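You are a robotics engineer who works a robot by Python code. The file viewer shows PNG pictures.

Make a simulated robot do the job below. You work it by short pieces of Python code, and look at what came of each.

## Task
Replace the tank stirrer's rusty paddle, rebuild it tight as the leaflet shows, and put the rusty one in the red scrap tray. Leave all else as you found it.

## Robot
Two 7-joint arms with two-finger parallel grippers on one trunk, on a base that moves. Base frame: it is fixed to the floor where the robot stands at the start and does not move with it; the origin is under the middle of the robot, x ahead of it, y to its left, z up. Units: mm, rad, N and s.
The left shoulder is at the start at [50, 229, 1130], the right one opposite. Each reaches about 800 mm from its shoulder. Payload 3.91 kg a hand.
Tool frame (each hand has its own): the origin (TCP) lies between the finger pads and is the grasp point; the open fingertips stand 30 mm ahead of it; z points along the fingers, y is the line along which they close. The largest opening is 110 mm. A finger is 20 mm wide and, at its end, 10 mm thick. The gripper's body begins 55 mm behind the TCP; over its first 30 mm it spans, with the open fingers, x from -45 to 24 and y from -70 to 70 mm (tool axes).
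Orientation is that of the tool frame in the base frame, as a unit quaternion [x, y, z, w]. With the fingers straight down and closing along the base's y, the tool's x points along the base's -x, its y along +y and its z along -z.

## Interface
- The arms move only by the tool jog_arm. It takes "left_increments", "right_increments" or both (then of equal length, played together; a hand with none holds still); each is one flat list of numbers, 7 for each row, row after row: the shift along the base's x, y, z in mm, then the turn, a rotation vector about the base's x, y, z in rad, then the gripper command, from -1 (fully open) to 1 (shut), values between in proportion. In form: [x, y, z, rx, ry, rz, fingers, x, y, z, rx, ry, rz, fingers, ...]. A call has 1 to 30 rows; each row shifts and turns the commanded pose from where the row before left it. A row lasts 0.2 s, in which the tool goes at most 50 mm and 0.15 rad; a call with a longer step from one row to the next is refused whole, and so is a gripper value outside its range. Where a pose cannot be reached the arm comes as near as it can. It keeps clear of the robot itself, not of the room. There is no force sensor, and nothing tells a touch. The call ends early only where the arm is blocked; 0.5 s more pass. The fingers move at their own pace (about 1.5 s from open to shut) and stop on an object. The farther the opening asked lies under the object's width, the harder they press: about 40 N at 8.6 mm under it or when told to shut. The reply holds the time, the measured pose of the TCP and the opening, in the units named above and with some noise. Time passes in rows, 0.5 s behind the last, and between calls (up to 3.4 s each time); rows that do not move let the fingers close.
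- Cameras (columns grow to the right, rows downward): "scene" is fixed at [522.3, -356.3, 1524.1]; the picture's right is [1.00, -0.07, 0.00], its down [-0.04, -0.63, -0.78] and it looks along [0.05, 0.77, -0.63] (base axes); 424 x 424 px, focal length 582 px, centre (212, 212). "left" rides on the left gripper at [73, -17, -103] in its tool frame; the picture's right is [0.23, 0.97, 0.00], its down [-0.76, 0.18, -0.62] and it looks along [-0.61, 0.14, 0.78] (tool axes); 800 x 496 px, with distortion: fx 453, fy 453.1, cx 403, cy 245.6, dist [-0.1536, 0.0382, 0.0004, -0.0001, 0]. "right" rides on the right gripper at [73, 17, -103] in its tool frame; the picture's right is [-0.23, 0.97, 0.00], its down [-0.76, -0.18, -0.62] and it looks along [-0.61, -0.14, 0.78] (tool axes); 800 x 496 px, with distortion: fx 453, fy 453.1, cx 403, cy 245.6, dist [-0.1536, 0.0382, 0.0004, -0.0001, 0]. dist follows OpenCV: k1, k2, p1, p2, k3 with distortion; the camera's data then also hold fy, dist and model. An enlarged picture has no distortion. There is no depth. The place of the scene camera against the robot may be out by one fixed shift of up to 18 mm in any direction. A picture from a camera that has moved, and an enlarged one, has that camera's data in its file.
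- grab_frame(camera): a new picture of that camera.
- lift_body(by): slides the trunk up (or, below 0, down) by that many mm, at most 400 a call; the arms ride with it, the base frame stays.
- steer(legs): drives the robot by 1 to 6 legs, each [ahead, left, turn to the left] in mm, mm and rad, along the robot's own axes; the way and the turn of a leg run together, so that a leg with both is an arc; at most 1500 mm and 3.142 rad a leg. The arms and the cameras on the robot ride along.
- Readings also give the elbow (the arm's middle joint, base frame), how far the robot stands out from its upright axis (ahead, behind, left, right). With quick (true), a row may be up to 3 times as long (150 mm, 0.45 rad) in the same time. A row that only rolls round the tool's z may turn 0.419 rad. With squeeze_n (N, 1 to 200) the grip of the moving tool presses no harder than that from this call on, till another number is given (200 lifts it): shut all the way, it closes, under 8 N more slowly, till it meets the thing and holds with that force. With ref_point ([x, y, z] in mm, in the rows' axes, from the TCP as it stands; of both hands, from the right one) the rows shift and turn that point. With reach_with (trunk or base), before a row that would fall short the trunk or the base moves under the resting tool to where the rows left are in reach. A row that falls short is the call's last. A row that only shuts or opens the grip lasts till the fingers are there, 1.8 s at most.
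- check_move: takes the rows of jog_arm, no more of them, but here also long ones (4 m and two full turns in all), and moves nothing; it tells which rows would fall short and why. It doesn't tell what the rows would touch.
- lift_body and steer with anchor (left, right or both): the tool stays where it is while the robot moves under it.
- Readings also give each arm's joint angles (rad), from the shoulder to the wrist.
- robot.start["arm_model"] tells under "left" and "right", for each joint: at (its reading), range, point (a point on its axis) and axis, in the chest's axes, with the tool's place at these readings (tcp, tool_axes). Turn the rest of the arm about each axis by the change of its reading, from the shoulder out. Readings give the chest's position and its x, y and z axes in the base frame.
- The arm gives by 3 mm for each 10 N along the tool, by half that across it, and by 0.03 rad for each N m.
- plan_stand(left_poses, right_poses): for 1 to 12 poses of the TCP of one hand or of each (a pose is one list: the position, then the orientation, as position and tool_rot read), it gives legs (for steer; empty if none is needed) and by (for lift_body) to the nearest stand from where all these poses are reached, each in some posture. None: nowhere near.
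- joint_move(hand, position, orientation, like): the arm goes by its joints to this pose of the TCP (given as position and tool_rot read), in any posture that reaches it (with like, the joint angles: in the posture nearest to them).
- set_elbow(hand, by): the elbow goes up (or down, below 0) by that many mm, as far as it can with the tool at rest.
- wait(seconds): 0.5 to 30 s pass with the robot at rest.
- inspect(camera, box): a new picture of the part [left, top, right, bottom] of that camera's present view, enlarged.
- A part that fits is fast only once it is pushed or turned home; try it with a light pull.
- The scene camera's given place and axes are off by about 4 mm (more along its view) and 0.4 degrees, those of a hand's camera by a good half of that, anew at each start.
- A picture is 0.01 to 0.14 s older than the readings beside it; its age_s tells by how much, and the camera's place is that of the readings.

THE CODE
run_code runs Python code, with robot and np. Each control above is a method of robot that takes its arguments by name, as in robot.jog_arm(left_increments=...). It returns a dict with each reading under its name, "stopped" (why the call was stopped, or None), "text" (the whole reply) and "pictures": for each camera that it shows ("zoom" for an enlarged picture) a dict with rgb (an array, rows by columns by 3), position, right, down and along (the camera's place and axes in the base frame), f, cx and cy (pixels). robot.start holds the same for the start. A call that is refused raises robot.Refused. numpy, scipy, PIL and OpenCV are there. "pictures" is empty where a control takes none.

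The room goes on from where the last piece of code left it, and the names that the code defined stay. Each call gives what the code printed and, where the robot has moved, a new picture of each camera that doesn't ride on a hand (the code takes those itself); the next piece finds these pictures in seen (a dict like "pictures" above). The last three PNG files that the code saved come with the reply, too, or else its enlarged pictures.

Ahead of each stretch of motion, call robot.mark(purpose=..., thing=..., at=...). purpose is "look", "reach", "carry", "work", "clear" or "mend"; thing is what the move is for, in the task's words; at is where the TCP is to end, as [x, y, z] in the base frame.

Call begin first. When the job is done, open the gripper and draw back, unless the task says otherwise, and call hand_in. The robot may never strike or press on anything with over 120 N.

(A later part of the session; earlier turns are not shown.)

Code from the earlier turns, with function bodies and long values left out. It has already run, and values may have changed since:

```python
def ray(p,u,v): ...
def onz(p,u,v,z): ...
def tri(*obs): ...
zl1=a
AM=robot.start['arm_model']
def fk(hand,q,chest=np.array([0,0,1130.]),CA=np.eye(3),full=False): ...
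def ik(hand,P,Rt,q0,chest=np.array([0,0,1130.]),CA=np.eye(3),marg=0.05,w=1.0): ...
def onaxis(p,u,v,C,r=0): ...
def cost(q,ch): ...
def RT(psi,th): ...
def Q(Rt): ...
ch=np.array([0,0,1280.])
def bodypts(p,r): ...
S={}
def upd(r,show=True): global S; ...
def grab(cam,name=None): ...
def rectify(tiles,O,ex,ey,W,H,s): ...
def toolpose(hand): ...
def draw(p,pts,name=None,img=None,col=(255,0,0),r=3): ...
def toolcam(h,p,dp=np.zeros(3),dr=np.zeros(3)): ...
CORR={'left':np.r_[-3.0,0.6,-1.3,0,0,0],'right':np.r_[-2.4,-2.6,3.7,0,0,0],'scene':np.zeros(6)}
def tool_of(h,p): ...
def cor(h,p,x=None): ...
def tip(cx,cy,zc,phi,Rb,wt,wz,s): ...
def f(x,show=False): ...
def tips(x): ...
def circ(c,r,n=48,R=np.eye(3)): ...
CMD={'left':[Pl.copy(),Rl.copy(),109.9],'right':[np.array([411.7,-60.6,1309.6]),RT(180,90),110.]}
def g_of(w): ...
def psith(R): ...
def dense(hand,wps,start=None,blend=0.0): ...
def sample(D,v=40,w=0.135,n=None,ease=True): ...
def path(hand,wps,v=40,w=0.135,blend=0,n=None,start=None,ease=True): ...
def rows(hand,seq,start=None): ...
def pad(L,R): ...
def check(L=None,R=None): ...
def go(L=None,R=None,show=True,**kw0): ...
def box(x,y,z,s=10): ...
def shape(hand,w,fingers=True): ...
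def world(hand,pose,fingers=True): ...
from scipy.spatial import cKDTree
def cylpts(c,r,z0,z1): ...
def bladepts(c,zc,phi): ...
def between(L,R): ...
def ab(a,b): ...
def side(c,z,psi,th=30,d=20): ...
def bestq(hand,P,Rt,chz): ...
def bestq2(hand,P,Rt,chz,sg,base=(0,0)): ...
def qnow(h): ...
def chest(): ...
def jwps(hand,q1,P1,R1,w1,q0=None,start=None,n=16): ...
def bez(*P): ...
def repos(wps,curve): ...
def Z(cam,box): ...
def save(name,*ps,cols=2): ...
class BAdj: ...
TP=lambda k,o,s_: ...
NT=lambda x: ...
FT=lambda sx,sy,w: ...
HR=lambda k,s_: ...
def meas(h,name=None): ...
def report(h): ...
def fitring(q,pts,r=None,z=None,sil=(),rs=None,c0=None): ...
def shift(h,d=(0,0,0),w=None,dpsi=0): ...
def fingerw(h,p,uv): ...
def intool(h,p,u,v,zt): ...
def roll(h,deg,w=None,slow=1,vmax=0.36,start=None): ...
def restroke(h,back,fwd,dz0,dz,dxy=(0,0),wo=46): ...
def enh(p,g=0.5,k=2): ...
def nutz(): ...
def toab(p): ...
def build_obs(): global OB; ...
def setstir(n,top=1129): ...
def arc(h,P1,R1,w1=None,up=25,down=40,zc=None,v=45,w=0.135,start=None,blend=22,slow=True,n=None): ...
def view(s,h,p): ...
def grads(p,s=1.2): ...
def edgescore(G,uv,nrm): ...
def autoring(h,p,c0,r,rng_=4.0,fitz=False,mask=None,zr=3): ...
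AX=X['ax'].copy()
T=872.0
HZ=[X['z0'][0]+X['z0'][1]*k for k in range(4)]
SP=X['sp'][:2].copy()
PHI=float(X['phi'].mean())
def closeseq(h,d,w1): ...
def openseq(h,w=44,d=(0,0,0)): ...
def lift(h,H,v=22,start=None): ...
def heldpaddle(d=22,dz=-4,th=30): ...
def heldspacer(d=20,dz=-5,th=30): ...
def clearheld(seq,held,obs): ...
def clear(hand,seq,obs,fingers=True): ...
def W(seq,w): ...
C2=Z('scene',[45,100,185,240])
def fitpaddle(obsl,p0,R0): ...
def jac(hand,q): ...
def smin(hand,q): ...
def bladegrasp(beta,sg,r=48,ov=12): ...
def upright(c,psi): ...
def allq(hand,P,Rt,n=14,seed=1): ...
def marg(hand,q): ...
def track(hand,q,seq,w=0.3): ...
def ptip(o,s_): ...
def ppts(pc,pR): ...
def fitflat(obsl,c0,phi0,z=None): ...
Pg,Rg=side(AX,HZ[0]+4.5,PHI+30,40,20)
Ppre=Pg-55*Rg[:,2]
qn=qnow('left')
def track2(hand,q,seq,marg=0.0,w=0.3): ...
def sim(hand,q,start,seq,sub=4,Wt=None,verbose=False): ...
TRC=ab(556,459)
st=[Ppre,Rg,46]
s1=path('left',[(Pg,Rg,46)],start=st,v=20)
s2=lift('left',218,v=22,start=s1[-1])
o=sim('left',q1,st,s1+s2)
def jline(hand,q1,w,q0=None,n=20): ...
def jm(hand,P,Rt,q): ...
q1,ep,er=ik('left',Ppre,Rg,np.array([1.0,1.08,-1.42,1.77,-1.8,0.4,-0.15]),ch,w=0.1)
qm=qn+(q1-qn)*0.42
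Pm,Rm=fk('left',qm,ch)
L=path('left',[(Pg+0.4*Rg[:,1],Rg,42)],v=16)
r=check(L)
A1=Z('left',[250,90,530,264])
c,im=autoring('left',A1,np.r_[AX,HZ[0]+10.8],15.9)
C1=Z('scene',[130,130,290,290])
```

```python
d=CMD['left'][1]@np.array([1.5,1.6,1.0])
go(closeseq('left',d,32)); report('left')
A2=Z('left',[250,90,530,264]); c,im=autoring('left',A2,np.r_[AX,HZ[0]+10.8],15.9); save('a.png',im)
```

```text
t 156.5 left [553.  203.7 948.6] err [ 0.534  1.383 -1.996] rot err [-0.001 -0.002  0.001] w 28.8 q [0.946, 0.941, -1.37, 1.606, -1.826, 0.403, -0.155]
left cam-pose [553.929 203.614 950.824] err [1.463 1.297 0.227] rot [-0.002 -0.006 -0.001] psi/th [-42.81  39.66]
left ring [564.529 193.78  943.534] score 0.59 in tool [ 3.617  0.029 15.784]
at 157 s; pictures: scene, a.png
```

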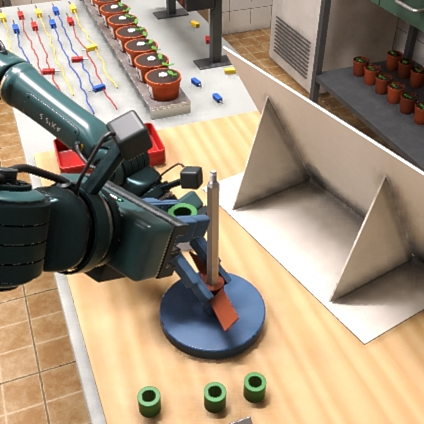

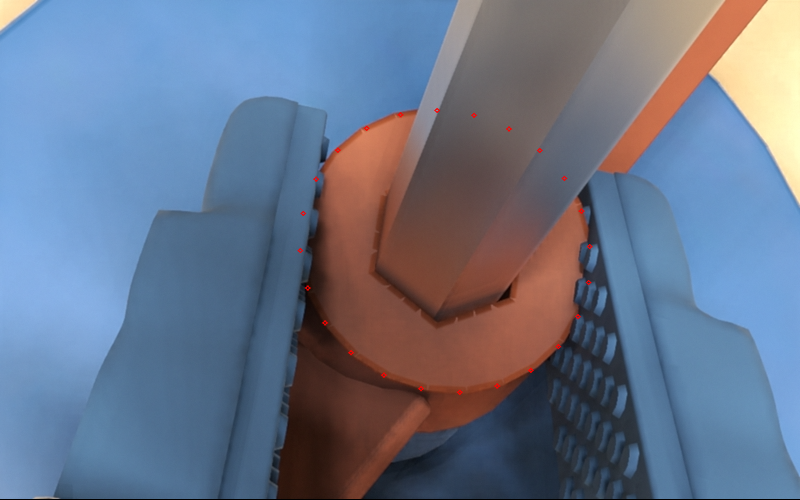

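```python
def heldp(th,top,off=-30):
    R_=RT(0,th); c=R_@np.array(top)-[0,0,11]; return (np.vstack([cylpts([0,0],16,-11,11),bladepts([0,0],0,off)])+c)@R_
L=lift('left',222,v=20); rh={'righthand':np.vstack([world('right',CMD['right'][:2]+[26]),CMD['right'][0]+heldspacer()@CMD['right'][1].T])}
clearheld(L,heldp(40,[3.8,0,15.8]),rh); clear('left',W(L,29),rh); r=check(L); assert 'every row' in r['text']
robot.mark(purpose='work',thing='rusty paddle',at=L[-1][0].round().tolist())
go(L); P_,R_,_=report('left')
A3=Z('left',[250,90,530,264]); c,im=autoring('left',A3,P_+R_@[3.8,0,15.8],15.9); C1=Z('scene',[130,100,290,260]); save('a.png',im,C1)
```

```text
held {'righthand': (54.6, 13)}
left 14 {'minz': 926.5}
every row is in reach
t 159.7 left [ 553.7  202.7 1174.3] err [1.234 0.383 1.704] rot err [-0.001  0.001 -0.002] w 28.8 q [1.302, 1.051, -1.178, 1.834, -1.662, 0.885, 0.003]
left cam-pose [ 554.197  203.765 1173.527] err [1.732 1.448 0.931] rot [-0.001 -0.002 -0.001] psi/th [-42.8   39.89]
left ring [ 564.82   193.95  1166.309] score 0.75 in tool [ 3.738 -0.015 15.726]
at 160 s; pictures: scene, a.png
```

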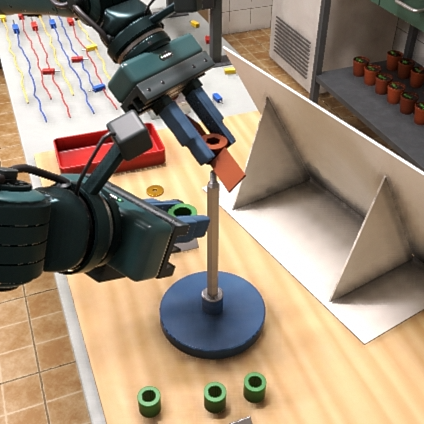

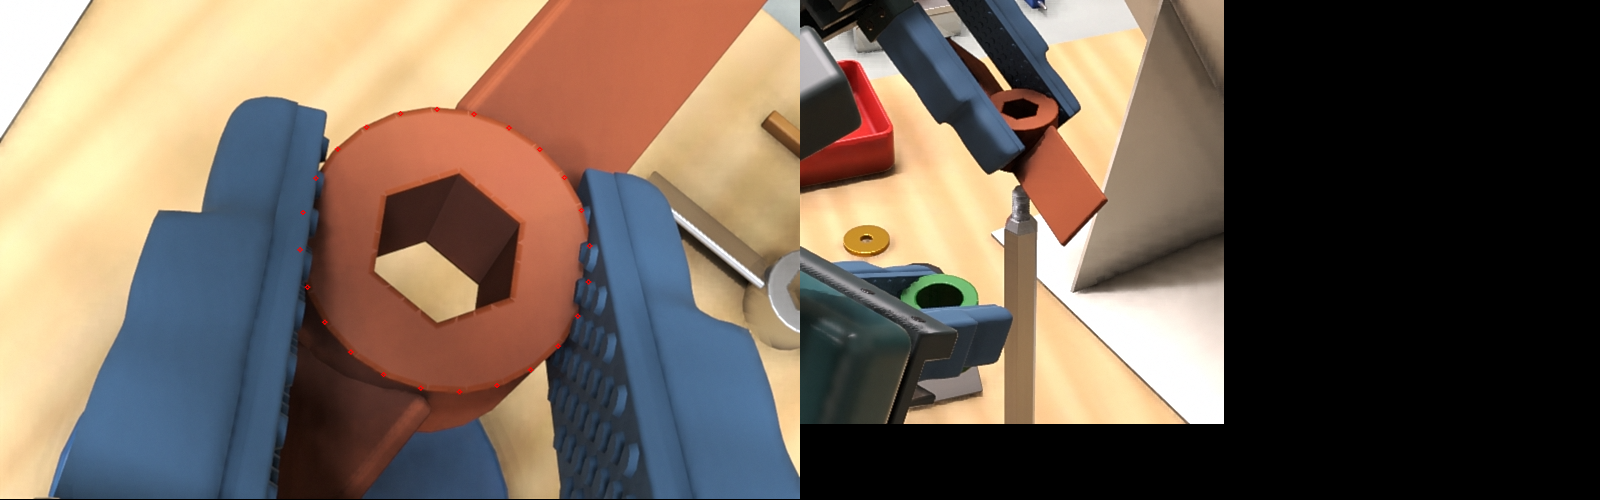

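```python
Tz=Z('scene',[45,100,185,240]); q=cor('scene',C2 if False else Tz)
rim=[onz(q,u/2,v/2,905) for u,v in ((95,418),(734,297),(648,133),(46,238))]; print([toab(r_).round(1) for r_ in rim]); 
ctr=np.mean(rim,0); axv=(rim[1]-rim[0]+rim[2]-rim[3])[:2]; tang=np.degrees(np.arctan2(axv[1],axv[0])); print(ctr,toab(ctr),tang,np.linalg.norm(axv)/2,np.linalg.norm(rim[3]-rim[0]))
OB['tray']=np.array([np.r_[(rim[i]+(rim[(i+1)%4]-rim[i])*t)[:2],z] for i in range(4) for t in np.linspace(0,1,50) for z in np.linspace(T,906,9)])
setstir(0,1126)
hp=heldp(40,[3.8,0,15.8]); htool=np.array([3.8,0,15.8])-RT(0,40).T@[0,0,11]
for th,psi,da in ((46,28,0),(48,28,0),(48,35,0),(48,22,0),(50,28,-6)):
    Rt_=RT(psi,th); hc=ctr[:2]+da*axv/np.linalg.norm(axv); Pt=np.r_[hc,900]-Rt_@htool
    Pt[2]+=877-(Pt+hp@Rt_.T)[:,2].min(); print(th,psi,'hub bottom over floor',(Pt+Rt_@htool)[2]-11-875); clear('left',[[Pt,Rt_,40]],OB); clearheld([[Pt,Rt_]],hp,{'tray':OB['tray']})
Rt_=RT(28,48); Pt=np.r_[ctr[:2],900]-Rt_@htool; Pt[2]+=877-(Pt+hp@Rt_.T)[:,2].min(); Phov=Pt+[0,0,75]
for q0 in ([0.8,1.55,-1.6,1.8,-0.3,-0.5,-1.0],[0.6,1.5,-1.3,1.8,0.0,-0.5,-1.5],[1.0,1.5,-1.7,1.8,-2.5,0.5,1.2]):
    q1,ep,er=ik('left',Phov,Rt_,np.array(q0),ch,w=0.1); js=jline('left',q1,29); print(q1,ep,marg('left',q1)); clear('left',js,{**OB,**rh}); clearheld(js,hp,{k:OB[k] for k in('tray','board','stir')}); print(sim('left',q1,[Phov,Rt_],[[Pt,Rt_]])[-1])
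save('a.png',enh(Tz,0.9))
```

```text
[array([456.6, 412.5]), array([656.2, 405.9]), array([660.6, 512.7]), array([460.1, 519.7])]
[390.706 611.214 905.   ] [558.373 462.71 ] 15.827123207154376 200.22084784258837 107.34212674597754
46 28 hub bottom over floor 5.817020296193505
left 1 {'tray': (11.6, 0), 'table': (11.0, 0), 'P2': (30.5, 0), 'minz': 883.0}
held {'tray': (23.3, 0)}
48 28 hub bottom over floor 7.723054531194975
left 1 {'tray': (12.2, 0), 'table': (12.8, 0), 'P2': (34.7, 0), 'minz': 884.8}
held {'tray': (23.2, 0)}
48 35 hub bottom over floor 7.723054531194975
left 1 {'tray': (10.9, 0), 'table': (12.8, 0), 'P2': (32.1, 0), 'minz': 884.8}
held {'tray': (29.1, 0)}
48 22 hub bottom over floor 7.723054531194975
left 1 {'tray': (13.7, 0), 'table': (12.9, 0), 'P2': (39.7, 0), 'minz': 884.8}
held {'tray': (16.8, 0)}
50 28 hub bottom over floor 9.608714300239171
left 1 {'tray': (12.8, 0), 'table': (14.7, 0), 'P2': (39.4, 0), 'minz': 886.7}
held {'tray': (23.0, 0)}
[ 0.581  1.763 -1.25   1.789  0.602 -0.418 -1.768] 0.00013950518784174945 0.72
left 21 {'stir': (7.7, 2), 'minz': 959.8}
held {'tray': (51.5, 20), 'board': (75.8, 14), 'stir': (1.7, 3)}
[ 0.599  1.594 -1.404  1.639  0.249 -0.376 -1.452]
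[ 0.482  1.77  -1.17   1.789  0.578 -0.406 -1.724] 6.750320039173193e-05 0.72
left 21 {'stir': (7.9, 2), 'minz': 959.8}
held {'tray': (51.5, 20), 'board': (81.3, 14), 'stir': (1.8, 2)}
[ 0.506  1.595 -1.313  1.639  0.245 -0.375 -1.446]
[ 1.049  1.751 -1.637  1.79  -2.457  0.472  1.206] 9.180666199680349e-06 0.4
left 21 {'tray': (58.2, 19), 'stir': (8.6, 1), 'minz': 959.8}
held {'tray': (49.7, 19), 'board': (66.5, 12), 'stir': (4.6, 1)}
[ 1.045  1.595 -1.839  1.639 -2.875  0.379  1.659]
at 160 s; pictures: a.png
```

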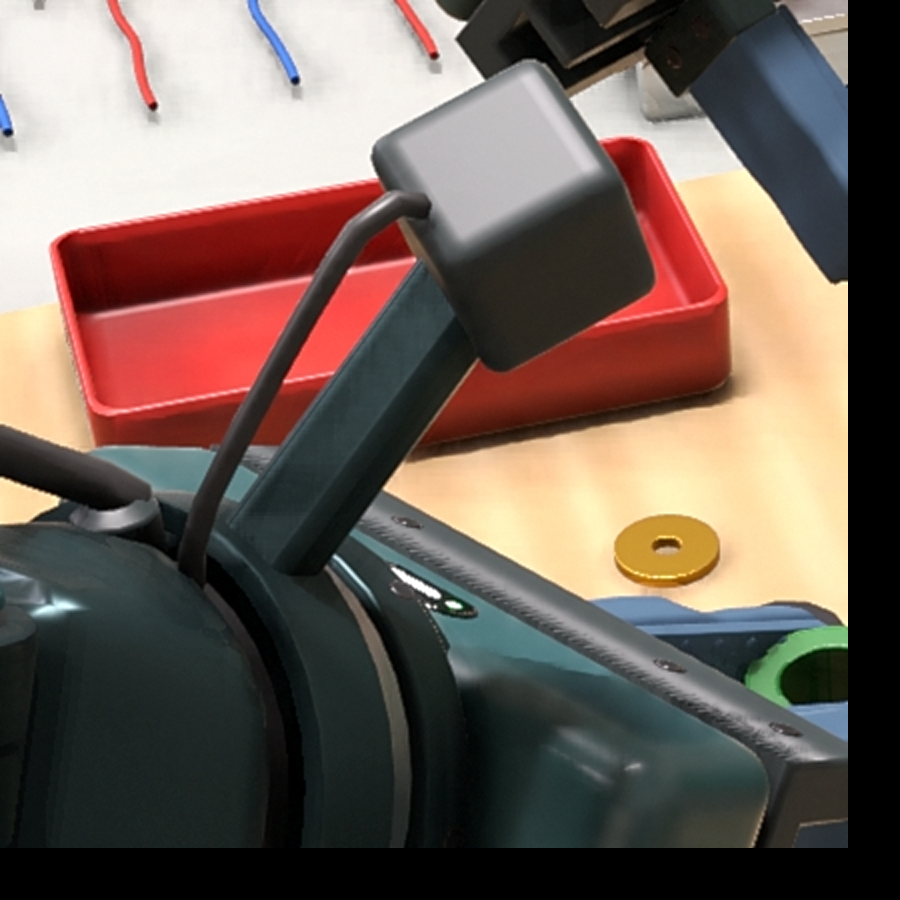

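```python
Rt_=RT(28,46); Pt=np.r_[ctr[:2],900]-Rt_@htool; Pt[2]+=877-(Pt+hp@Rt_.T)[:,2].min(); Phov=Pt+[0,0,70]
a=CMD['left']; L=path('left',[(a[0]+[-62,95,2],RT(-34,40),0)],v=28); o=sim('left',qnow('left'),a,L); print(o[-1])
q1,ep,er=ik('left',Phov,Rt_,np.array([0.8,1.7,-1.5,1.8,0.0,-0.45,-1.2]),ch,w=0.1); js=jline('left',q1,29,o[-1]); print(q1,ep)
clear('left',W(L,29)+js,{**OB,**rh}); clearheld(L+js,hp,{k:OB[k] for k in('tray','board','stir','P2')}); r=check(L); assert 'every row' in r['text']
robot.mark(purpose='carry',thing='rusty paddle',at=Pt.round().tolist())
go(L); jm('left',Phov,Rt_,q1); P_,R_,pm=report('left')
C1=Z('scene',[30,80,190,240]); save('a.png',draw(cor('left',pm),np.vstack([rim,np.r_[ctr[:2],875]])),C1)
```

```text
[ 1.237  1.421 -1.151  2.039 -1.59   0.8    0.02 ]
[ 0.65   1.747 -1.343  1.79   0.441 -0.413 -1.631] 7.283458923931088e-05
left 27 {'tray': (55.4, 26), 'stir': (23.0, 0), 'minz': 953.0}
held {'tray': (47.1, 26), 'board': (82.7, 20), 'stir': (17.6, 0), 'P2': (114.4, 25)}
every row is in reach
t 161.3 left [ 490.6  297.2 1175.4] err [ 0.134 -0.117  0.804] rot err [-0.001 -0.002 -0.002] w 28.8 q [1.215, 1.417, -1.129, 2.039, -1.59, 0.801, 0.016]
Traceback (most recent call last):
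  File "code93", line 7, in <module>
    go(L); jm('left',Phov,Rt_,q1); P_,R_,pm=report('left')
           ~~^^^^^^^^^^^^^^^^^^^^
  File "code88", line 5, in jm
    r=robot.joint_move(hand=hand,position=[float(x) for x in P],orientation=Q(Rt),like=[float(x) for x in q]); upd(r,False)
Refused: it found no way there; nothing moved
at 161 s; pictures: scene
```

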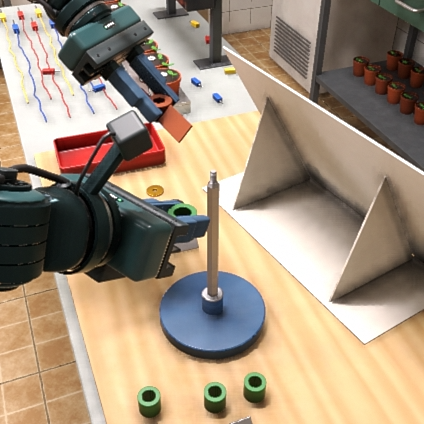

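```python
cands=[]
for psi,th in ((28,46),(22,46)):
  Rt_=RT(psi,th); Pt=np.r_[ctr[:2],900]-Rt_@htool; Pt[2]+=877-(Pt+hp@Rt_.T)[:,2].min(); Phov=Pt+[0,0,70]
  for q0 in ([0.8,1.7,-1.5,1.8,0.0,-0.45,-1.2],[1.4,1.7,-2.1,1.8,-0.6,-0.2,-0.6]):
    q1,ep,er=ik('left',Phov,Rt_,np.array(q0),ch,w=0.1)
    L=path('left',jwps('left',q1,Phov,Rt_,0),v=28,w=0.1); o=sim('left',qnow('left'),CMD['left'],L+[[Pt,Rt_]])
    print(psi,q1.round(2),len(L),'->',o[-2].round(2),o[-1].round(2),'marg',min(marg('left',x) for x in o),'maxstep',np.abs(np.diff(o,axis=0)).max().round(2)); cands.append((L,Pt,Rt_,o))
  # level the hand a little on the way so that the wrist bends the other way
  for thm in (25,15):
    L=path('left',[(np.array([430,440,1090.]),RT(-10,thm),0),(Phov+[0,0,30],RT(psi-4,th-8),0),(Phov,Rt_,0)],v=28,w=0.1,blend=40); o=sim('left',qnow('left'),CMD['left'],L+[[Pt,Rt_]])
    print(psi,thm,len(L),'->',o[-2].round(2),o[-1].round(2),'marg',min(marg('left',x) for x in o),'maxstep',np.abs(np.diff(o,axis=0)).max().round(2)); cands.append((L,Pt,Rt_,o))
```

```text
28 [ 0.65  1.75 -1.34  1.79  0.44 -0.41 -1.63] 19 -> [ 0.01  1.82 -0.84  1.79  0.2  -0.36 -1.24] [ 0.01  1.6  -0.85  1.64  0.07 -0.39 -1.26] marg 0.48 maxstep 0.22
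28 [ 1.08  1.74 -1.7   1.79  0.53 -0.45 -1.79] 20 -> [ 0.62  1.75 -1.32  1.79  0.43 -0.41 -1.62] [ 0.64  1.59 -1.47  1.64  0.09 -0.39 -1.3 ] marg 0.48 maxstep 0.34
28 25 16 -> [ 1.58  1.78 -2.12  1.79 -2.52  0.51  1.16] [ 1.65  1.6  -2.45  1.64 -3.01  0.39  1.77] marg -0.15 maxstep 0.61
28 15 17 -> [ 1.71  1.8  -2.21  1.79 -2.5   0.53  1.1 ] [ 1.83  1.61 -2.62  1.64 -2.99  0.39  1.74] marg -0.13 maxstep 0.64
22 [ 0.5   1.77 -1.24  1.76  0.41 -0.28 -1.64] 18 -> [-0.11  1.86 -0.79  1.76 -0.11 -0.25 -0.96] [-0.21  1.62 -0.67  1.61 -0.12 -0.27 -1.12] marg 0.48 maxstep 0.24
22 [ 0.81  1.76 -1.49  1.76  0.54 -0.31 -1.83] 19 -> [ 0.21  1.8  -1.02  1.76  0.22 -0.26 -1.4 ] [ 0.3   1.6  -1.16  1.61 -0.05 -0.27 -1.23] marg 0.48 maxstep 0.27
22 25 16 -> [ 1.42  1.78 -1.98  1.76 -2.42  0.38  1.01] [ 1.6   1.62 -2.41  1.61 -3.05  0.27  1.72] marg -0.19 maxstep 0.71
22 15 16 -> [ 1.45  1.78 -2.01  1.76 -2.41  0.38  1.  ] [ 1.64  1.62 -2.44  1.61 -3.04  0.27  1.71] marg -0.18 maxstep 0.71
at 161 s; pictures: none, as the robot has not moved
```

```python
Rt_=RT(28,46); Pt=np.r_[ctr[:2],900]-Rt_@htool; Pt[2]+=877-(Pt+hp@Rt_.T)[:,2].min(); Phov=Pt+[0,0,55]
q1,ep,er=ik('left',Phov,Rt_,np.array([1.3,1.7,-2.0,1.8,-0.5,-0.25,-0.7]),ch,w=0.1)
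L=path('left',jwps('left',q1,Phov,Rt_,0),v=22,w=0.08); o=sim('left',qnow('left'),CMD['left'],L); print(o[-1].round(2),np.abs(np.diff(o,axis=0)).max().round(2))
clear('left',W(L,29),{**OB,**rh}); clearheld(L,hp,{k:OB[k] for k in('tray','board','stir','P2')}); r=check(L); assert 'every row' in r['text']
go(L); P_,R_,pm=report('left')
C1=Z('scene',[30,80,190,240]); save('a.png',draw(cor('left',pm),np.vstack([rim,np.r_[ctr[:2],875]])),C1)
```

```text
[ 0.69  1.71 -1.41  1.76  0.37 -0.41 -1.58] 0.14
left 24 {'tray': (43.2, 22), 'minz': 938.0}
held {'tray': (34.9, 23), 'board': (76.7, 12), 'stir': (48.7, 0), 'P2': (107.8, 21)}
every row is in reach
t 166.5 left [379.2 604.  967.2] err [-0.417 -1.318  0.717] rot err [ 0.001  0.002 -0.002] w 28.8 q [0.586, 1.723, -1.312, 1.772, 0.367, -0.405, -1.553]
left cam-pose [379.467 605.14  965.443] err [-0.15  -0.177 -1.039] rot [-0.001  0.002 -0.003] psi/th [27.83 46.15]
at 166 s; pictures: scene, a.png
```

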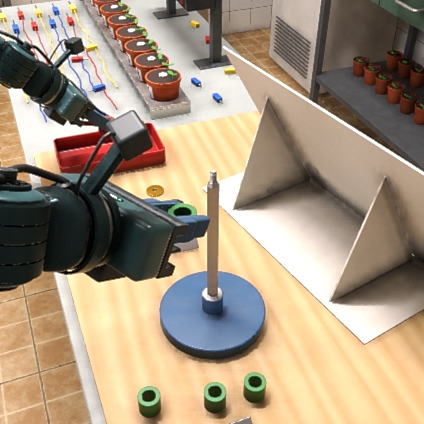

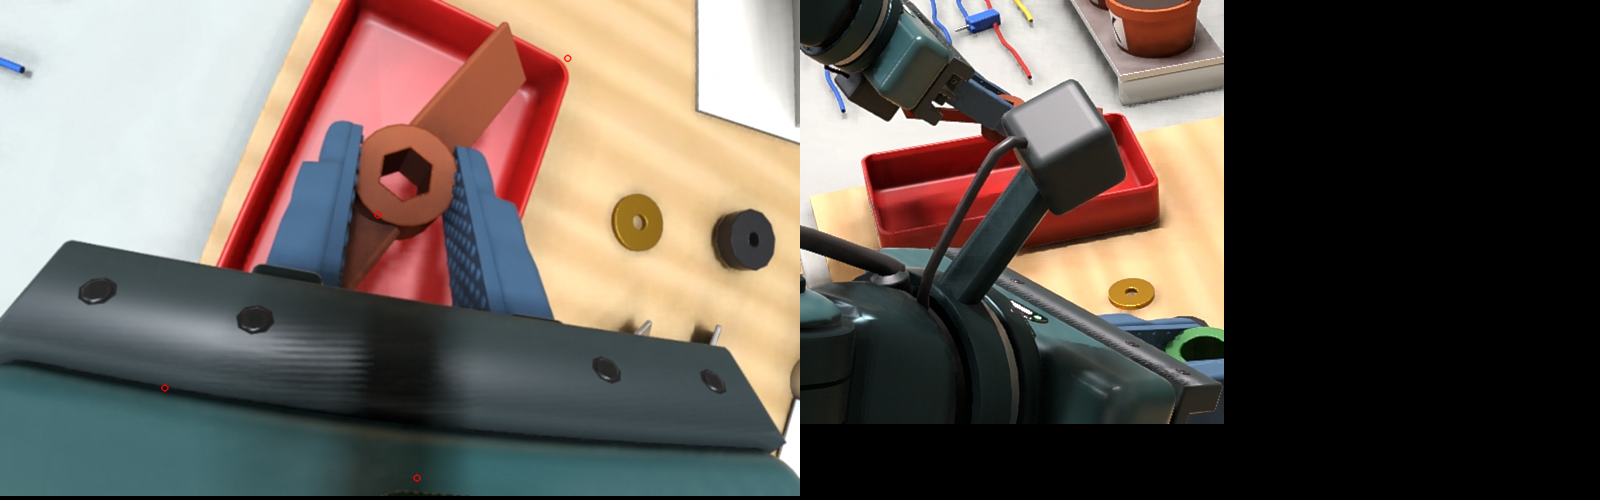

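```python
L=path('left',[(Pt+[0,0,6],Rt_,0)],v=14)+[[Pt+[0,0,2],Rt_,0],[Pt+[0,0,0.5],Rt_,0]]
go(L); robot.mark(purpose='clear',thing='rusty paddle',at=(Pt+[0,0,70]).round().tolist())
a=CMD['left']; go([[a[0],a[1],40]]*2+path('left',[(a[0]+[-8,-8,65],a[1],44)],v=20,start=[a[0],a[1],40])); P_,R_,pm=report('left'); print(S['right_width'])
save('a.png',pm)
SPp=fitflat([(cor('left',zl1),390.5,300,(0,0,11)),(cor('left',zl1),336,85,ptip(180,1)),(cor('left',zl1),435,462,ptip(0,1)),(cor('left',zl1),402,66,ptip(180,-1)),(cor('left',zl1),390,437,ptip(0,-1))],SP,14)
for th in (30,36):
  Pg,Rg=side(SPp,T+15.5,SPp[2]+30,th,20); Ppre=Pg-20*Rg[:,2]+[0,0,45]
  for q0 in ([0.6,1.1,-1.4,1.9,-0.3,-1.3,-1.4],[0.0,1.0,-0.8,1.9,0.0,-1.3,-1.8]):
    q1,ep,er=ik('left',Ppre,Rg,np.array(q0),ch,w=0.1)
    L=path('left',jwps('left',q1,Ppre,Rg,44)+[(Pg,Rg,44)],v=35,w=0.12,blend=15); o=sim('left',qnow('left'),CMD['left'],L); print(th,q1.round(2),'->',o[-1].round(2),min(marg('left',x) for x in o),np.abs(np.diff(o,axis=0)).max().round(2))
    clear('left',L,{**OB,**rh})
```

```text
t 168.1 left [380.7 604.5 911.5] err [ 1.083 -0.818 -0.483] rot err [-0.     0.001 -0.003] w 28.8 q [0.576, 1.595, -1.4, 1.646, 0.11, -0.384, -1.318]
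t 170.2 left [370.  597.5 974.9] err [-1.617  0.182 -2.083] rot err [-0.003  0.002 -0.003] w 43.6 q [0.557, 1.768, -1.293, 1.829, 0.339, -0.417, -1.508]
left cam-pose [370.745 599.084 975.791] err [-0.872  1.766 -1.192] rot [-0.     0.    -0.001] psi/th [27.97 46.02]
25.1
paddle [481.302 330.859  14.437] res 0.95
30 [ 0.63  0.83 -1.25  1.96 -0.15 -1.74 -1.3 ] -> [ 0.61  0.79 -1.31  1.77 -0.19 -1.6  -1.21] 0.29 0.14
left 12 {'tray': (0.9, 2), 'nut': (19.2, 5), 'spare': (5.8, 11), 'stir': (22.0, 11), 'washer': (24.2, 3), 'P4': (6.6, 6), 'table': (2.0, 11), 'P2': (5.6, 5), 'minz': 873.8}
30 [ 0.27  0.66 -0.78  1.96 -0.4  -1.65 -1.61] -> [ 0.57  0.78 -1.25  1.77 -0.21 -1.59 -1.25] 0.3 0.18
left 13 {'tray': (12.4, 2), 'nut': (15.7, 5), 'spare': (5.8, 12), 'stir': (22.0, 12), 'washer': (28.5, 5), 'P4': (19.3, 5), 'table': (2.0, 12), 'P2': (26.6, 5), 'minz': 873.8}
36 [ 0.66  0.86 -1.22  1.98 -0.   -1.71 -1.32] -> [ 0.64  0.82 -1.29  1.8  -0.05 -1.56 -1.24] 0.33 0.14
left 12 {'tray': (5.0, 2), 'nut': (22.2, 5), 'spare': (5.8, 11), 'stir': (23.4, 11), 'washer': (28.1, 3), 'P4': (9.5, 6), 'table': (1.7, 11), 'P2': (7.5, 5), 'minz': 873.5}
36 [ 0.3   0.68 -0.74  1.98 -0.25 -1.67 -1.65] -> [ 0.6   0.81 -1.24  1.8  -0.07 -1.56 -1.28] 0.33 0.18
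left 13 {'tray': (15.6, 2), 'nut': (19.3, 5), 'spare': (5.8, 12), 'stir': (23.4, 12), 'washer': (33.1, 5), 'P4': (24.4, 5), 'table': (1.7, 12), 'P2': (30.6, 5), 'minz': 873.5}
at 170 s; pictures: scene, a.png
```

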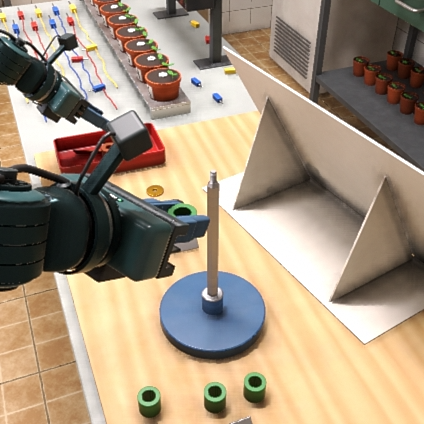

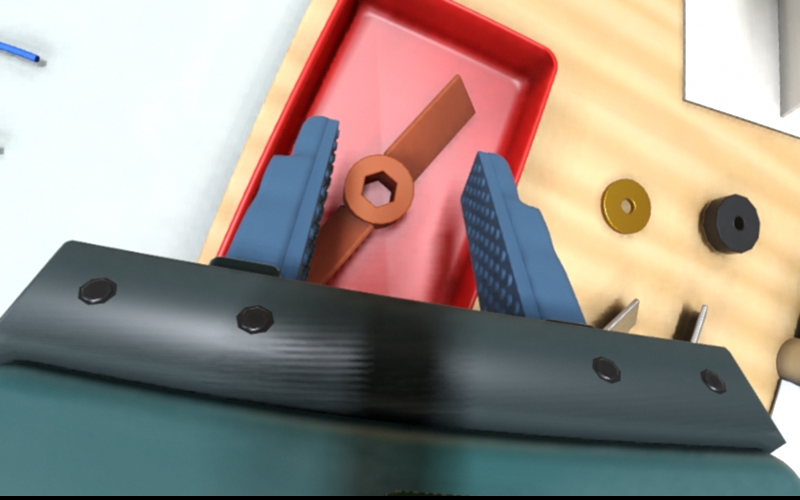

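```python
TH=35
Pg,Rg=side(SPp,T+16.8,SPp[2]+30,TH,20); Ppre=Pg-12*Rg[:,2]+[0,0,40]
q1,ep,er=ik('left',Ppre,Rg,np.array([0.6,1.1,-1.4,1.9,-0.3,-1.3,-1.4]),ch,w=0.1)
a=CMD['left']
L=path('left',repos(jwps('left',q1,Ppre,Rg,44),bez(a[0],a[0]+[10,-90,25],Ppre+[-10,10,75],Ppre)),v=40,w=0.12,ease=True)
L=L[:-1]+path('left',[(Ppre,Rg,44),(Pg+[0,0,5],Rg,44)],start=L[-2],v=16,ease=False)+[[Pg+[0,0,1.5],Rg,44],[Pg,Rg,44]]
o=sim('left',qnow('left'),a,L); print(o[-1].round(2),min(marg('left',x) for x in o)); clear('left',L,{**OB,**rh}); r=check(L); assert 'every row' in r['text']
robot.mark(purpose='reach',thing='new paddle',at=Pg.round().tolist())
go(L); report('left')
A1=Z('left',[250,90,530,264]); c,im=autoring('left',A1,np.r_[SP,T+21.8],15.9); c,im2=autoring('left',A1,np.r_[SP,T+21.8],15.9,fitz=True); save('a.png',im,grab('left'))
```

```text
[ 0.62  0.81 -1.27  1.8  -0.08 -1.57 -1.25] 0.32
left 15 {'tray': (46.6, 0), 'spare': (5.7, 12), 'stir': (23.5, 14), 'P4': (53.9, 14), 'table': (2.9, 14), 'minz': 874.9}
every row is in reach
t 173.4 left [468.  320.9 900. ] err [-1.604  1.511 -0.272] rot err [-0.002 -0.002 -0.002] w 43.6 q [0.668, 0.826, -1.337, 1.801, -0.054, -1.571, -1.213]
left cam-pose [469.181 319.33  898.935] err [-0.423 -0.059 -1.336] rot [-0.002 -0.003 -0.002] psi/th [44.33 34.93]
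left ring [481.296 329.105 893.8  ] score 0.83 in tool [ 4.659  1.456 15.648]
left ring [482.56  330.185 890.8  ] score 0.93 in tool [ 3.15   1.555 18.727]
at 173 s; pictures: scene, a.png
```

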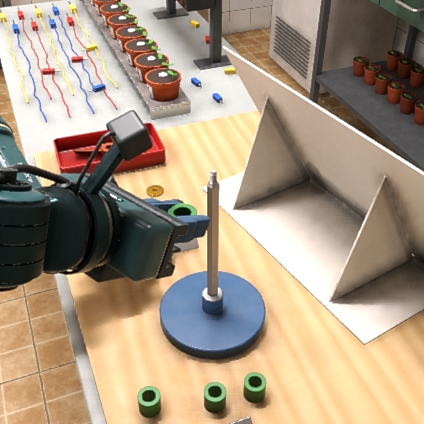

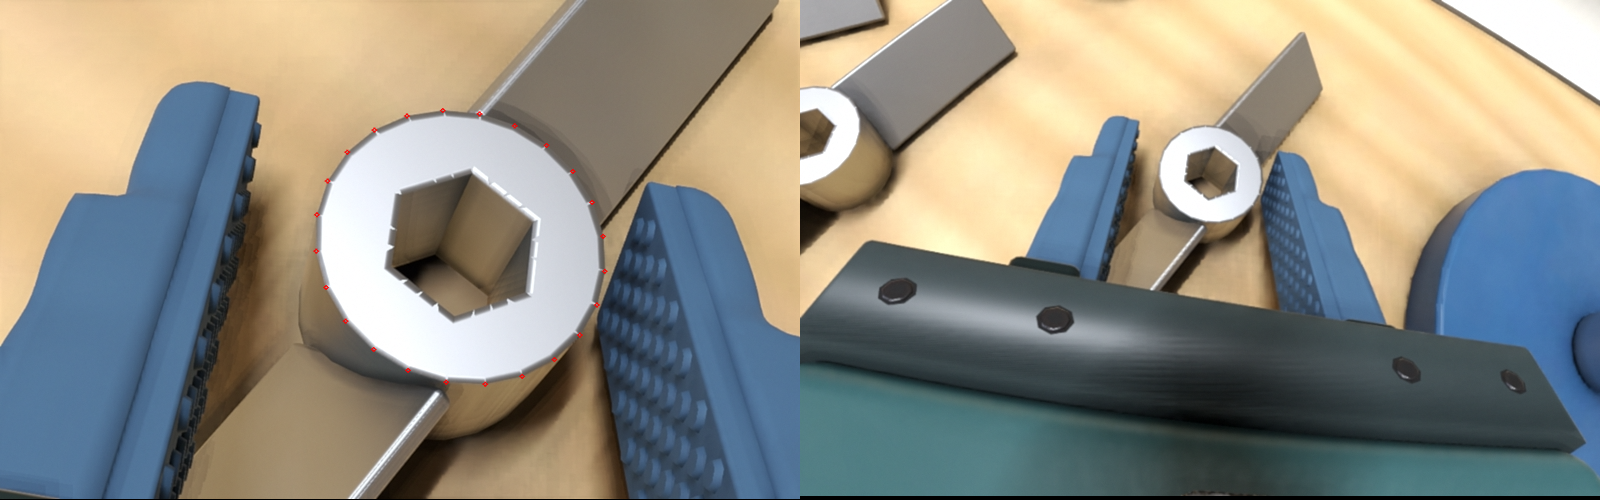

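```python
d=CMD['left'][1]@np.array([0,1.5,0])
go(closeseq('left',d,32)); report('left')
def hexfit(h,p,verts,top0):
    """bore corners (pixels) -> centre and turn of the bore in the level frame of the tool"""
    q=toolcam(h,p,CORR[h][:3],CORR[h][3:]); P_,R_=tool_of(h,p); nz=R_.T@[0,0,1.]; pts=[]
    for u,v in verts:
        o,d=ray(q,u,v); pts.append(R_@(o+d*((np.array(top0)-o)@nz)/(d@nz)))
    pts=np.array(pts); c=pts.mean(0); an=np.degrees(np.arctan2(pts[:,1]-c[1],pts[:,0]-c[0])); a0=np.degrees(np.angle(np.exp(6j*np.radians(an)).mean()))/6
    print('bore centre tool',R_.T@c,'radius',np.linalg.norm(pts-c,axis=1).mean().round(2),'corner angle mod 60',round(a0%60,2),'-> blade mod 60',round((a0+30)%60,2),'(shaft',round(PHI%60,2),')'); return R_.T@c,a0
A2=Z('left',[250,90,530,264]); c,im=autoring('left',A2,np.r_[SP,T+21.8],15.9); save('a.png',im)
OB.pop('spare')
def planto(h,Pend,Rend,q0,curve,v=30,w=0.1):
    q1,ep,er=ik(h,Pend,Rend,np.array(q0),ch,w=0.1); return path(h,repos(jwps(h,q1,Pend,Rend,CMD[h][2]),curve),v=v,w=w),q1
top=np.array([4.3,0,16.6]); hp=heldp(TH,top)
def over(top,Rt,ztop,ax=None): return np.r_[AX if ax is None else ax,ztop]-Rt@top
Ri=RT(PHI+30,TH); Pi=over(top,Ri,1126.3+22+16); a=CMD['left']
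for q0 in ([1.3,1.05,-1.2,1.83,-1.6,0.8,0],[1.6,1.1,-1.6,1.83,-1.3,0.6,-0.3]):
    L,q1=planto('left',Pi,Ri,q0,bez(a[0],a[0]+[0,0,130],Pi+[-80,90,45],Pi+[-15,15,12],Pi))
    dn=[[Pi-[0,0,z],Ri] for z in np.linspace(0,222,8)]
    o=sim('left',qnow('left'),a,L+dn); print(q1.round(2),len(L),o[len(L)-1].round(2),o[-1].round(2),min(marg('left',x) for x in o),np.abs(np.diff(o,axis=0)).max().round(2))
    clear('left',W(L,29),{**OB,**rh}); clearheld(L,hp,{**{k:OB[k] for k in('stir','board','P4','nut')},**rh})
```

```text
t 174.6 left [470.9 318.9 898.4] err [ 0.246  0.582 -1.872] rot err [-0.001 -0.    -0.002] w 28.4 q [0.672, 0.817, -1.337, 1.796, -0.052, -1.571, -1.218]
left cam-pose [470.622 319.199 898.738] err [-0.032  0.881 -1.533] rot [-0.001 -0.001 -0.004] psi/th [44.22 35.02]
left ring [481.573 328.965 893.8  ] score 0.65 in tool [ 4.366  0.63  14.84 ]
[ 1.28  1.09 -1.21  1.86 -1.66  0.75 -0.01] 27 [ 2.37  0.83 -2.67  1.86 -3.46 -0.13  2.25] [ 1.38  0.92 -2.05  1.6  -3.72  0.01  2.  ] -0.86 0.34
left 27 {'stir': (21.8, 26), 'table': (9.9, 0), 'minz': 881.8}
held {'stir': (20.2, 26), 'board': (104.4, 0), 'P4': (72.5, 0), 'nut': (67.8, 0), 'righthand': (51.6, 23)}
[ 1.63  1.12 -1.64  1.86 -1.55  0.58 -0.01] 26 [ 2.39  0.81 -2.7   1.86 -3.26 -0.13  2.06] [ 1.38  0.92 -2.04  1.6  -3.51  0.01  1.79] -0.65 0.42
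left 26 {'stir': (21.8, 25), 'table': (10.3, 0), 'minz': 882.2}
held {'stir': (20.2, 25), 'board': (104.6, 0), 'P4': (72.3, 1), 'nut': (68.0, 0), 'righthand': (52.9, 22)}
at 175 s; pictures: scene, a.png
```

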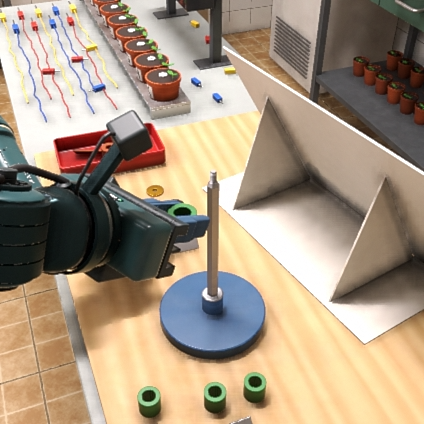

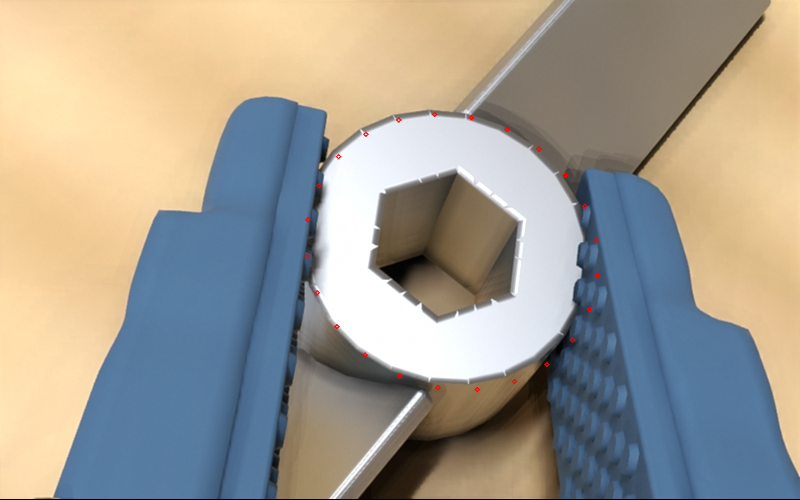

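```python
_AX={h:(np.array(AM[h]['axis'])/np.linalg.norm(AM[h]['axis'],axis=1)[:,None],np.array(AM[h]['point']),np.array(AM[h]['at']),np.array(AM[h]['tcp']),np.array(AM[h]['tool_axes']).T) for h in AM}
def rod(a,t):
    K=np.array([[0,-a[2],a[1]],[a[2],0,-a[0]],[-a[1],a[0],0]]); return np.eye(3)+np.sin(t)*K+(1-np.cos(t))*K@K
def fkj(h,q):
    ax,pt,at,tcp,ta=_AX[h]; R=np.eye(3); t=np.zeros(3); A_=[];P_=[]
    for i in range(7):
        A_.append(R@ax[i]);P_.append(R@pt[i]+t); Ri=rod(ax[i],q[i]-at[i]); t=t+R@(pt[i]-Ri@pt[i]); R=R@Ri
    p=R@tcp+t; A_=np.array(A_); return p+ch,R@ta,np.vstack([np.cross(A_,p-np.array(P_)).T/300,A_.T])
def rvec(M):
    v=np.array([M[2,1]-M[1,2],M[0,2]-M[2,0],M[1,0]-M[0,1]])/2; s=np.linalg.norm(v); return v if s<1e-9 else v*np.arctan2(s,(np.trace(M)-1)/2)/s
def sim(hand,q,start,seq,sub=2,lam=1e-4,verbose=False):
    q=np.array(q,float); a=start; out=[]
    for b in seq:
        rv=rvec(b[1]@a[1].T); n_=np.linalg.norm(rv)
        for t in np.arange(1,sub+1)/sub:
            P=a[0]+(b[0]-a[0])*t; Rm=(rod(rv/n_,n_*t) if n_>1e-9 else np.eye(3))@a[1]
            for it in range(3):
                p,r,J=fkj(hand,q); e=np.r_[(P-p)/300,rvec(Rm@r.T)]; q=q+J.T@np.linalg.solve(J@J.T+lam*np.eye(6),e)
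        out.append(q.copy()); a=b
    return np.array(out)
def quality(hand,o): return min(marg(hand,x) for x in o),round(float(np.abs(np.diff(o,axis=0)).max()),2)
import time
def search(hand,Pend,Rend,mids,after,up=50,v=30,w=0.1,pre=None,nshow=4):
    a=CMD[hand]; res=[]
    for m in mids:
        wps=[(a[0]+[0,0,up],a[1],a[2])]+[(np.array(p,float),RT(ps,th),a[2]) for p,ps,th in m]+([(Pend+pre,Rend,a[2])] if pre is not None else [])+[(Pend,Rend,a[2])]
        L=path(hand,wps,v=v,w=w,blend=35); sc=[]
        for dq,lam in ((0,1e-4),(0.12,1e-3),(-0.12,1e-3)):
            q=qnow(hand).copy(); J=fkj(hand,q)[2]; q+=dq*np.linalg.svd(J)[2][-1]
            o=sim(hand,q,a,L+after,lam=lam); mg,stp=quality(hand,o); sc.append((mg,stp,o))
            if mg<0.1: break
        res.append((min(s_[0] for s_ in sc)-max(0,max(s_[1] for s_ in sc)-0.25)-0.004*len(L),m,L,sc))
    res.sort(key=lambda t:-t[0])
    for s_,m,L,sc in res[:nshow]: print(round(s_,2),m,len(L),[(x[0],x[1]) for x in sc],sc[0][2][len(L)-1].round(2),sc[0][2][-1].round(2))
    return res
dn=[[Pi-[0,0,z],Ri] for z in np.linspace(0,222,8)]
t0=time.time()
mids=[[((x,y,z),ps,th)] for x,y in ((470,320),(520,310)) for z in (1000,1080,1170) for ps in (0,-25,-45) for th in (22,35,48)]
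res=search('left',Pi,Ri,mids,dn,pre=np.array([-35,45,10]),nshow=8); print(time.time()-t0)
```

```text
0.22 [((520, 310, 1000), -45, 22)] 26 [(0.38, 0.29), (0.39, 0.28), (0.39, 0.31)] [ 1.38  1.11 -1.34  1.86 -1.63  0.7  -0.01] [ 1.01  0.96 -1.52  1.6  -1.72  0.22 -0.22]
0.06 [((470, 320, 1080), -45, 22)] 24 [(0.35, 0.44), (0.35, 0.44), (0.35, 0.44)] [ 1.64  1.12 -1.65  1.86 -1.54  0.58 -0.01] [ 1.25  0.95 -1.85  1.6  -1.72  0.08 -0.08]
-0.39 [((520, 310, 1000), -25, 35)] 22 [(-0.25, 0.3)] [ 1.7   1.11 -1.73  1.86  1.62 -0.55 -3.15] [ 1.29  0.94 -1.92  1.6   1.37 -0.05 -3.14]
-0.43 [((520, 310, 1000), 0, 22)] 20 [(-0.25, 0.35)] [ 1.6   1.12 -1.61  1.86  1.58 -0.6  -3.15] [ 1.22  0.95 -1.8   1.6   1.43 -0.1  -3.25]
-0.43 [((520, 310, 1000), 0, 35)] 20 [(-0.35, 0.24)] [ 1.41  1.11 -1.38  1.86  1.53 -0.68 -3.15] [ 1.04  0.96 -1.56  1.6   1.43 -0.2  -3.35]
-0.45 [((520, 310, 1080), 0, 22)] 20 [(-0.34, 0.28)] [ 1.43  1.11 -1.4   1.86  1.53 -0.67 -3.15] [ 1.06  0.96 -1.58  1.6   1.43 -0.2  -3.34]
-0.45 [((520, 310, 1000), -25, 48)] 23 [(-0.36, 0.23)] [ 1.37  1.11 -1.32  1.86  1.51 -0.7  -3.15] [ 1.    0.96 -1.5   1.6   1.42 -0.23 -3.37]
-0.46 [((470, 320, 1000), 0, 35)] 20 [(-0.37, 0.26)] [ 1.36  1.11 -1.31  1.86  1.51 -0.7  -3.15] [ 1.    0.96 -1.5   1.6   1.42 -0.23 -3.37]
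12.57105040550232
at 175 s; pictures: none, as the robot has not moved
```

```python
mids=[[((x,y,z),ps,th)] for x,y in ((490,330),(505,340),(480,350)) for z in (1000,1050) for ps in (-40,-50) for th in (16,24)]
res=search('left',Pi,Ri,mids,dn,up=40,pre=np.array([-35,50,10]),nshow=6)
for s_,m,L,sc in res[:4]: clear('left',W(L,29),{**OB,**rh}); clearheld(L,hp,{**{k:OB[k] for k in('stir','board','P4','nut')},**rh})
```

```text
0.24 [((505, 340, 1000), -50, 24)] 27 [(0.41, 0.25), (0.4, 0.3), (0.41, 0.26)] [ 1.19  1.08 -1.09  1.86 -1.69  0.79 -0.02] [ 0.83  0.94 -1.27  1.6  -1.76  0.33 -0.29]
0.24 [((480, 350, 1050), -50, 24)] 26 [(0.41, 0.3), (0.41, 0.32), (0.41, 0.31)] [ 1.2   1.08 -1.1   1.86 -1.68  0.79 -0.02] [ 0.84  0.95 -1.28  1.6  -1.76  0.33 -0.29]
0.22 [((505, 340, 1000), -40, 24)] 25 [(0.41, 0.28), (0.4, 0.33), (0.41, 0.3)] [ 1.21  1.08 -1.11  1.86 -1.68  0.78 -0.02] [ 0.85  0.95 -1.29  1.6  -1.75  0.32 -0.28]
0.2 [((490, 330, 1050), -50, 24)] 25 [(0.41, 0.35), (0.4, 0.34), (0.41, 0.35)] [ 1.78  1.11 -1.83  1.86 -1.49  0.51 -0.01] [ 1.32  0.93 -1.96  1.6  -1.85  0.04  0.09]
0.14 [((490, 330, 1000), -50, 24)] 27 [(0.41, 0.31), (0.41, 0.41), (0.41, 0.26)] [ 1.08  1.04 -0.95  1.86 -1.72  0.86 -0.03] [ 0.72  0.92 -1.11  1.6  -1.79  0.4  -0.33]
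0.13 [((480, 350, 1050), -40, 24)] 24 [(0.41, 0.36), (0.4, 0.42), (0.41, 0.37)] [ 1.11  1.05 -0.99  1.86 -1.71  0.84 -0.03] [ 0.75  0.93 -1.15  1.6  -1.78  0.38 -0.32]
left 27 {'stir': (21.8, 26), 'P4': (56.0, 6), 'table': (17.5, 0), 'minz': 889.5}
held {'stir': (11.0, 22), 'board': (105.0, 0), 'P4': (62.1, 5), 'nut': (67.4, 0), 'righthand': (56.6, 26)}
left 26 {'stir': (21.8, 25), 'table': (17.5, 0), 'minz': 889.5}
held {'stir': (18.1, 24), 'board': (105.0, 0), 'P4': (65.4, 4), 'nut': (67.4, 0), 'righthand': (56.6, 25)}
left 25 {'stir': (21.8, 24), 'P4': (57.8, 6), 'table': (17.7, 0), 'minz': 889.7}
held {'stir': (8.9, 20), 'board': (105.0, 0), 'P4': (63.1, 5), 'nut': (67.4, 0), 'righthand': (56.6, 24)}
left 25 {'stir': (21.8, 24), 'table': (17.8, 0), 'minz': 889.8}
held {'stir': (18.0, 20), 'board': (105.1, 0), 'P4': (69.2, 4), 'nut': (67.4, 0), 'righthand': (56.6, 24)}
at 175 s; pictures: none, as the robot has not moved
```

```python
Pi=over(top,Ri,1126.3+22+7)
res=search('left',Pi,Ri,[[((480,350,1055),-50,24)]],dn,up=40,pre=np.array([-25,35,28]),v=28); L=res[0][2]
clearheld(L,hp,{'stir':OB['stir']}); print([ round(float(cKDTree(OB['stir']).query(p[0]+hp@p[1].T)[0].min()),1) for p in L[-9:]]); r=check(L); assert 'every row' in r['text'] and res[0][3][0][0]>0.3
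robot.mark(purpose='carry',thing='new paddle',at=over(top,Ri,HZ[0]+11).round().tolist())
go(L); P_,R_,_=report('left')
A1=Z('left',[300,110,510,270]); A2=Z('left',[355,135,455,215]); C1=Z('scene',[170,120,260,210]); 
save('a.png',draw(cor('left',A1),circ(np.r_[AX,1126.3],3.1,12),r=2),draw(cor('left',A2),circ(np.r_[AX,1126.3],3.1,12)),C1)
```

```text
0.27 [((480, 350, 1055), -50, 24)] 26 [(0.41, 0.29), (0.41, 0.29), (0.41, 0.29)] [ 1.31  1.1  -1.28  1.86 -1.65  0.7  -0.01] [ 0.97  0.96 -1.45  1.6  -1.73  0.25 -0.24]
held {'stir': (13.2, 24)}
[72.9, 55.2, 36.8, 23.7, 19.9, 28.6, 27.3, 13.2, 14.0]
every row is in reach
t 180.2 left [ 552.   206.9 1160.7] err [-0.006  1.436 -0.599] rot err [-0.003 -0.005 -0.003] w 28.4 q [1.326, 1.108, -1.3, 1.857, -1.637, 0.684, -0.031]
left cam-pose [ 553.615  208.095 1160.845] err [ 1.609  2.63  -0.454] rot [-0.002 -0.006 -0.004] psi/th [-42.99  34.65]
at 180 s; pictures: scene, a.png
```

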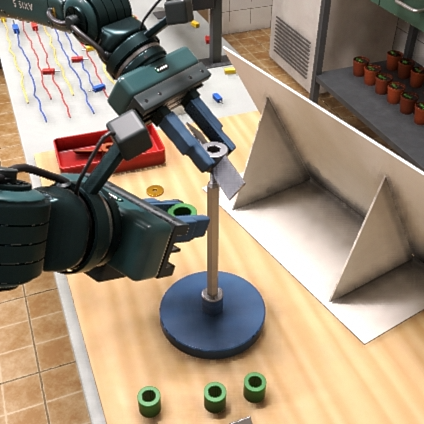

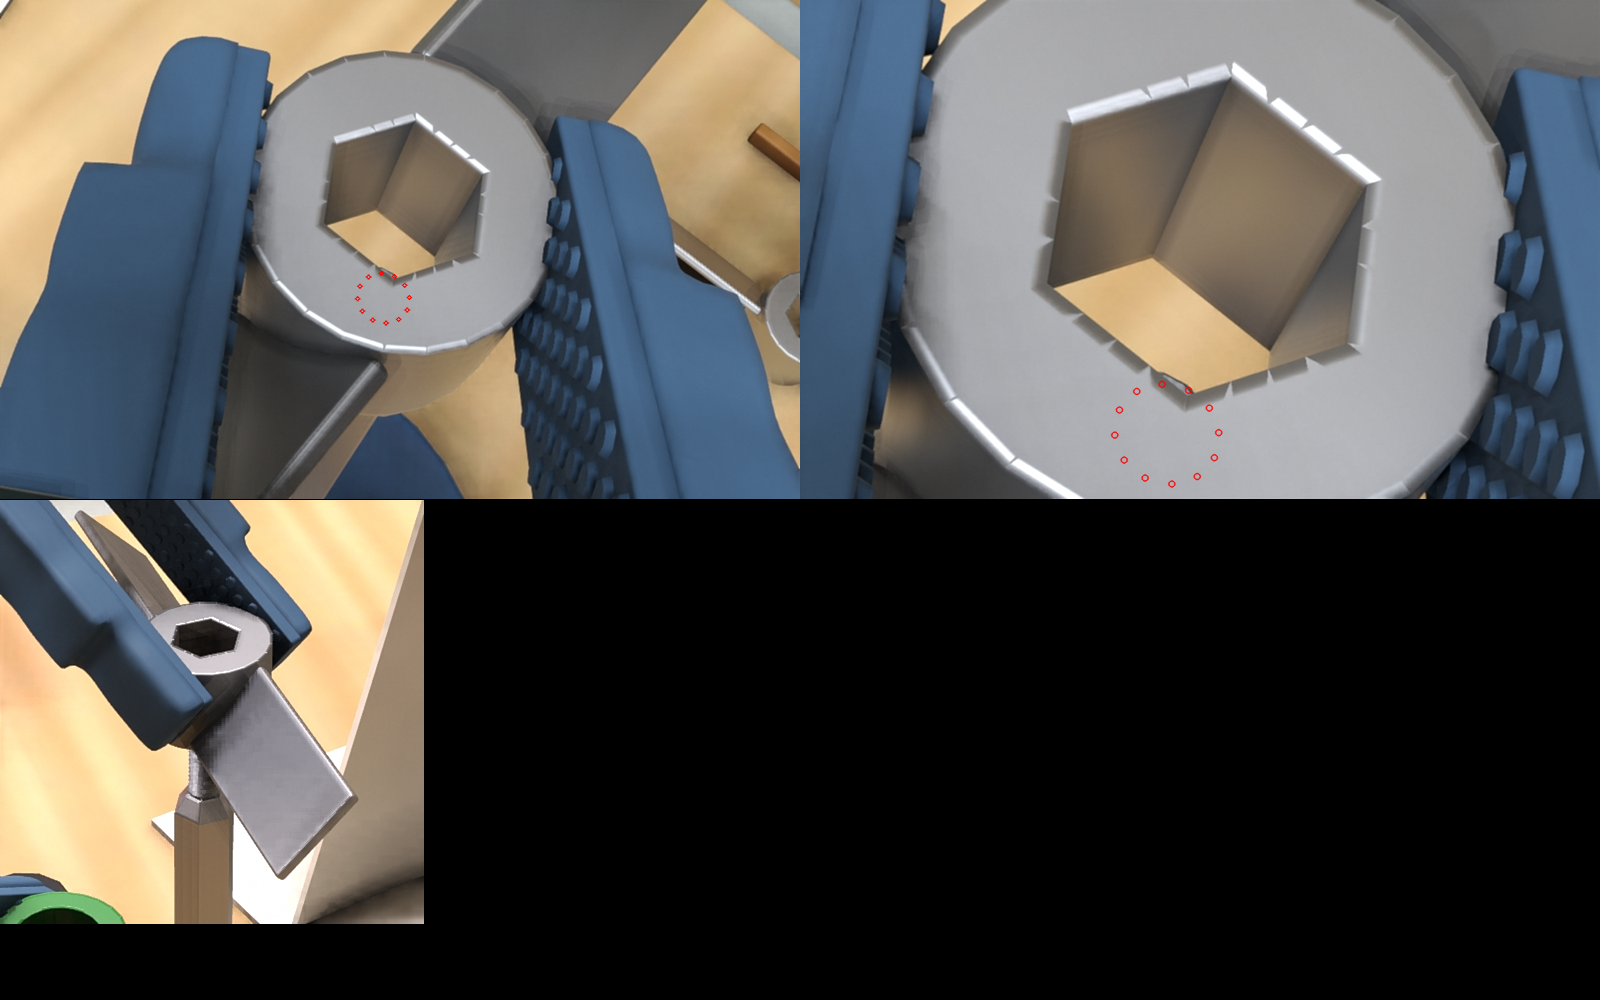

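```python
q=cor('scene',C1); c3=np.r_[AX,0]
print('taper top',onaxis(q,203,300,c3,4.5),'taper bottom',onaxis(q,205,322,c3,7),'hex l/r',onaxis(q,175,350,c3),onaxis(q,232,350,c3))
verts=[(270,124),(431,79),(566,184),(548,343),(392,393),(249,286)]
for tz in (15,16.5,18):
    t0_=np.array([4.5,0,tz]); ct,a0=hexfit('left',A2,verts,t0_); Xw=P_+R_@ct; print('   world',Xw,'scene ray miss',tri((cor('scene',C1),207,138),(cor('left',A2),410,234)))
c,im=autoring('left',A1,P_+R_@top,15.9,fitz=True); c,im=autoring('left',A1,P_+R_@top,15.5,fitz=True)
# reference: rusty bore while on the shaft
```

```text
taper top [ 563.083  190.103 1111.755] taper bottom [ 563.429  187.572 1106.828] hex l/r [ 556.393  194.999 1092.748] [ 570.794  193.967 1092.846]
bore centre tool [ 4.613 -0.137 15.165] radius 8.44 corner angle mod 60 17.67 -> blade mod 60 47.67 (shaft 47.26 )
   world [ 564.76   197.909 1156.018] scene ray miss (array([ 564.717,  197.36 , 1154.684]), [0.4, 0.4])
bore centre tool [ 4.153 -0.02  15.998] radius 8.5 corner angle mod 60 17.67 -> blade mod 60 47.67 (shaft 47.26 )
   world [ 564.991  197.536 1155.165] scene ray miss (array([ 564.717,  197.36 , 1154.684]), [0.4, 0.4])
bore centre tool [ 3.692  0.098 16.831] radius 8.56 corner angle mod 60 17.67 -> blade mod 60 47.67 (shaft 47.26 )
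   world [ 565.223  197.162 1154.312] scene ray miss (array([ 564.717,  197.36 , 1154.684]), [0.4, 0.4])
left ring [ 565.613  196.974 1153.944] score 0.83 in tool [ 3.624 -0.03  17.381]
left ring [ 564.937  197.48  1154.944] score 0.86 in tool [ 3.97   0.058 16.122]
at 180 s; pictures: none, as the robot has not moved
```

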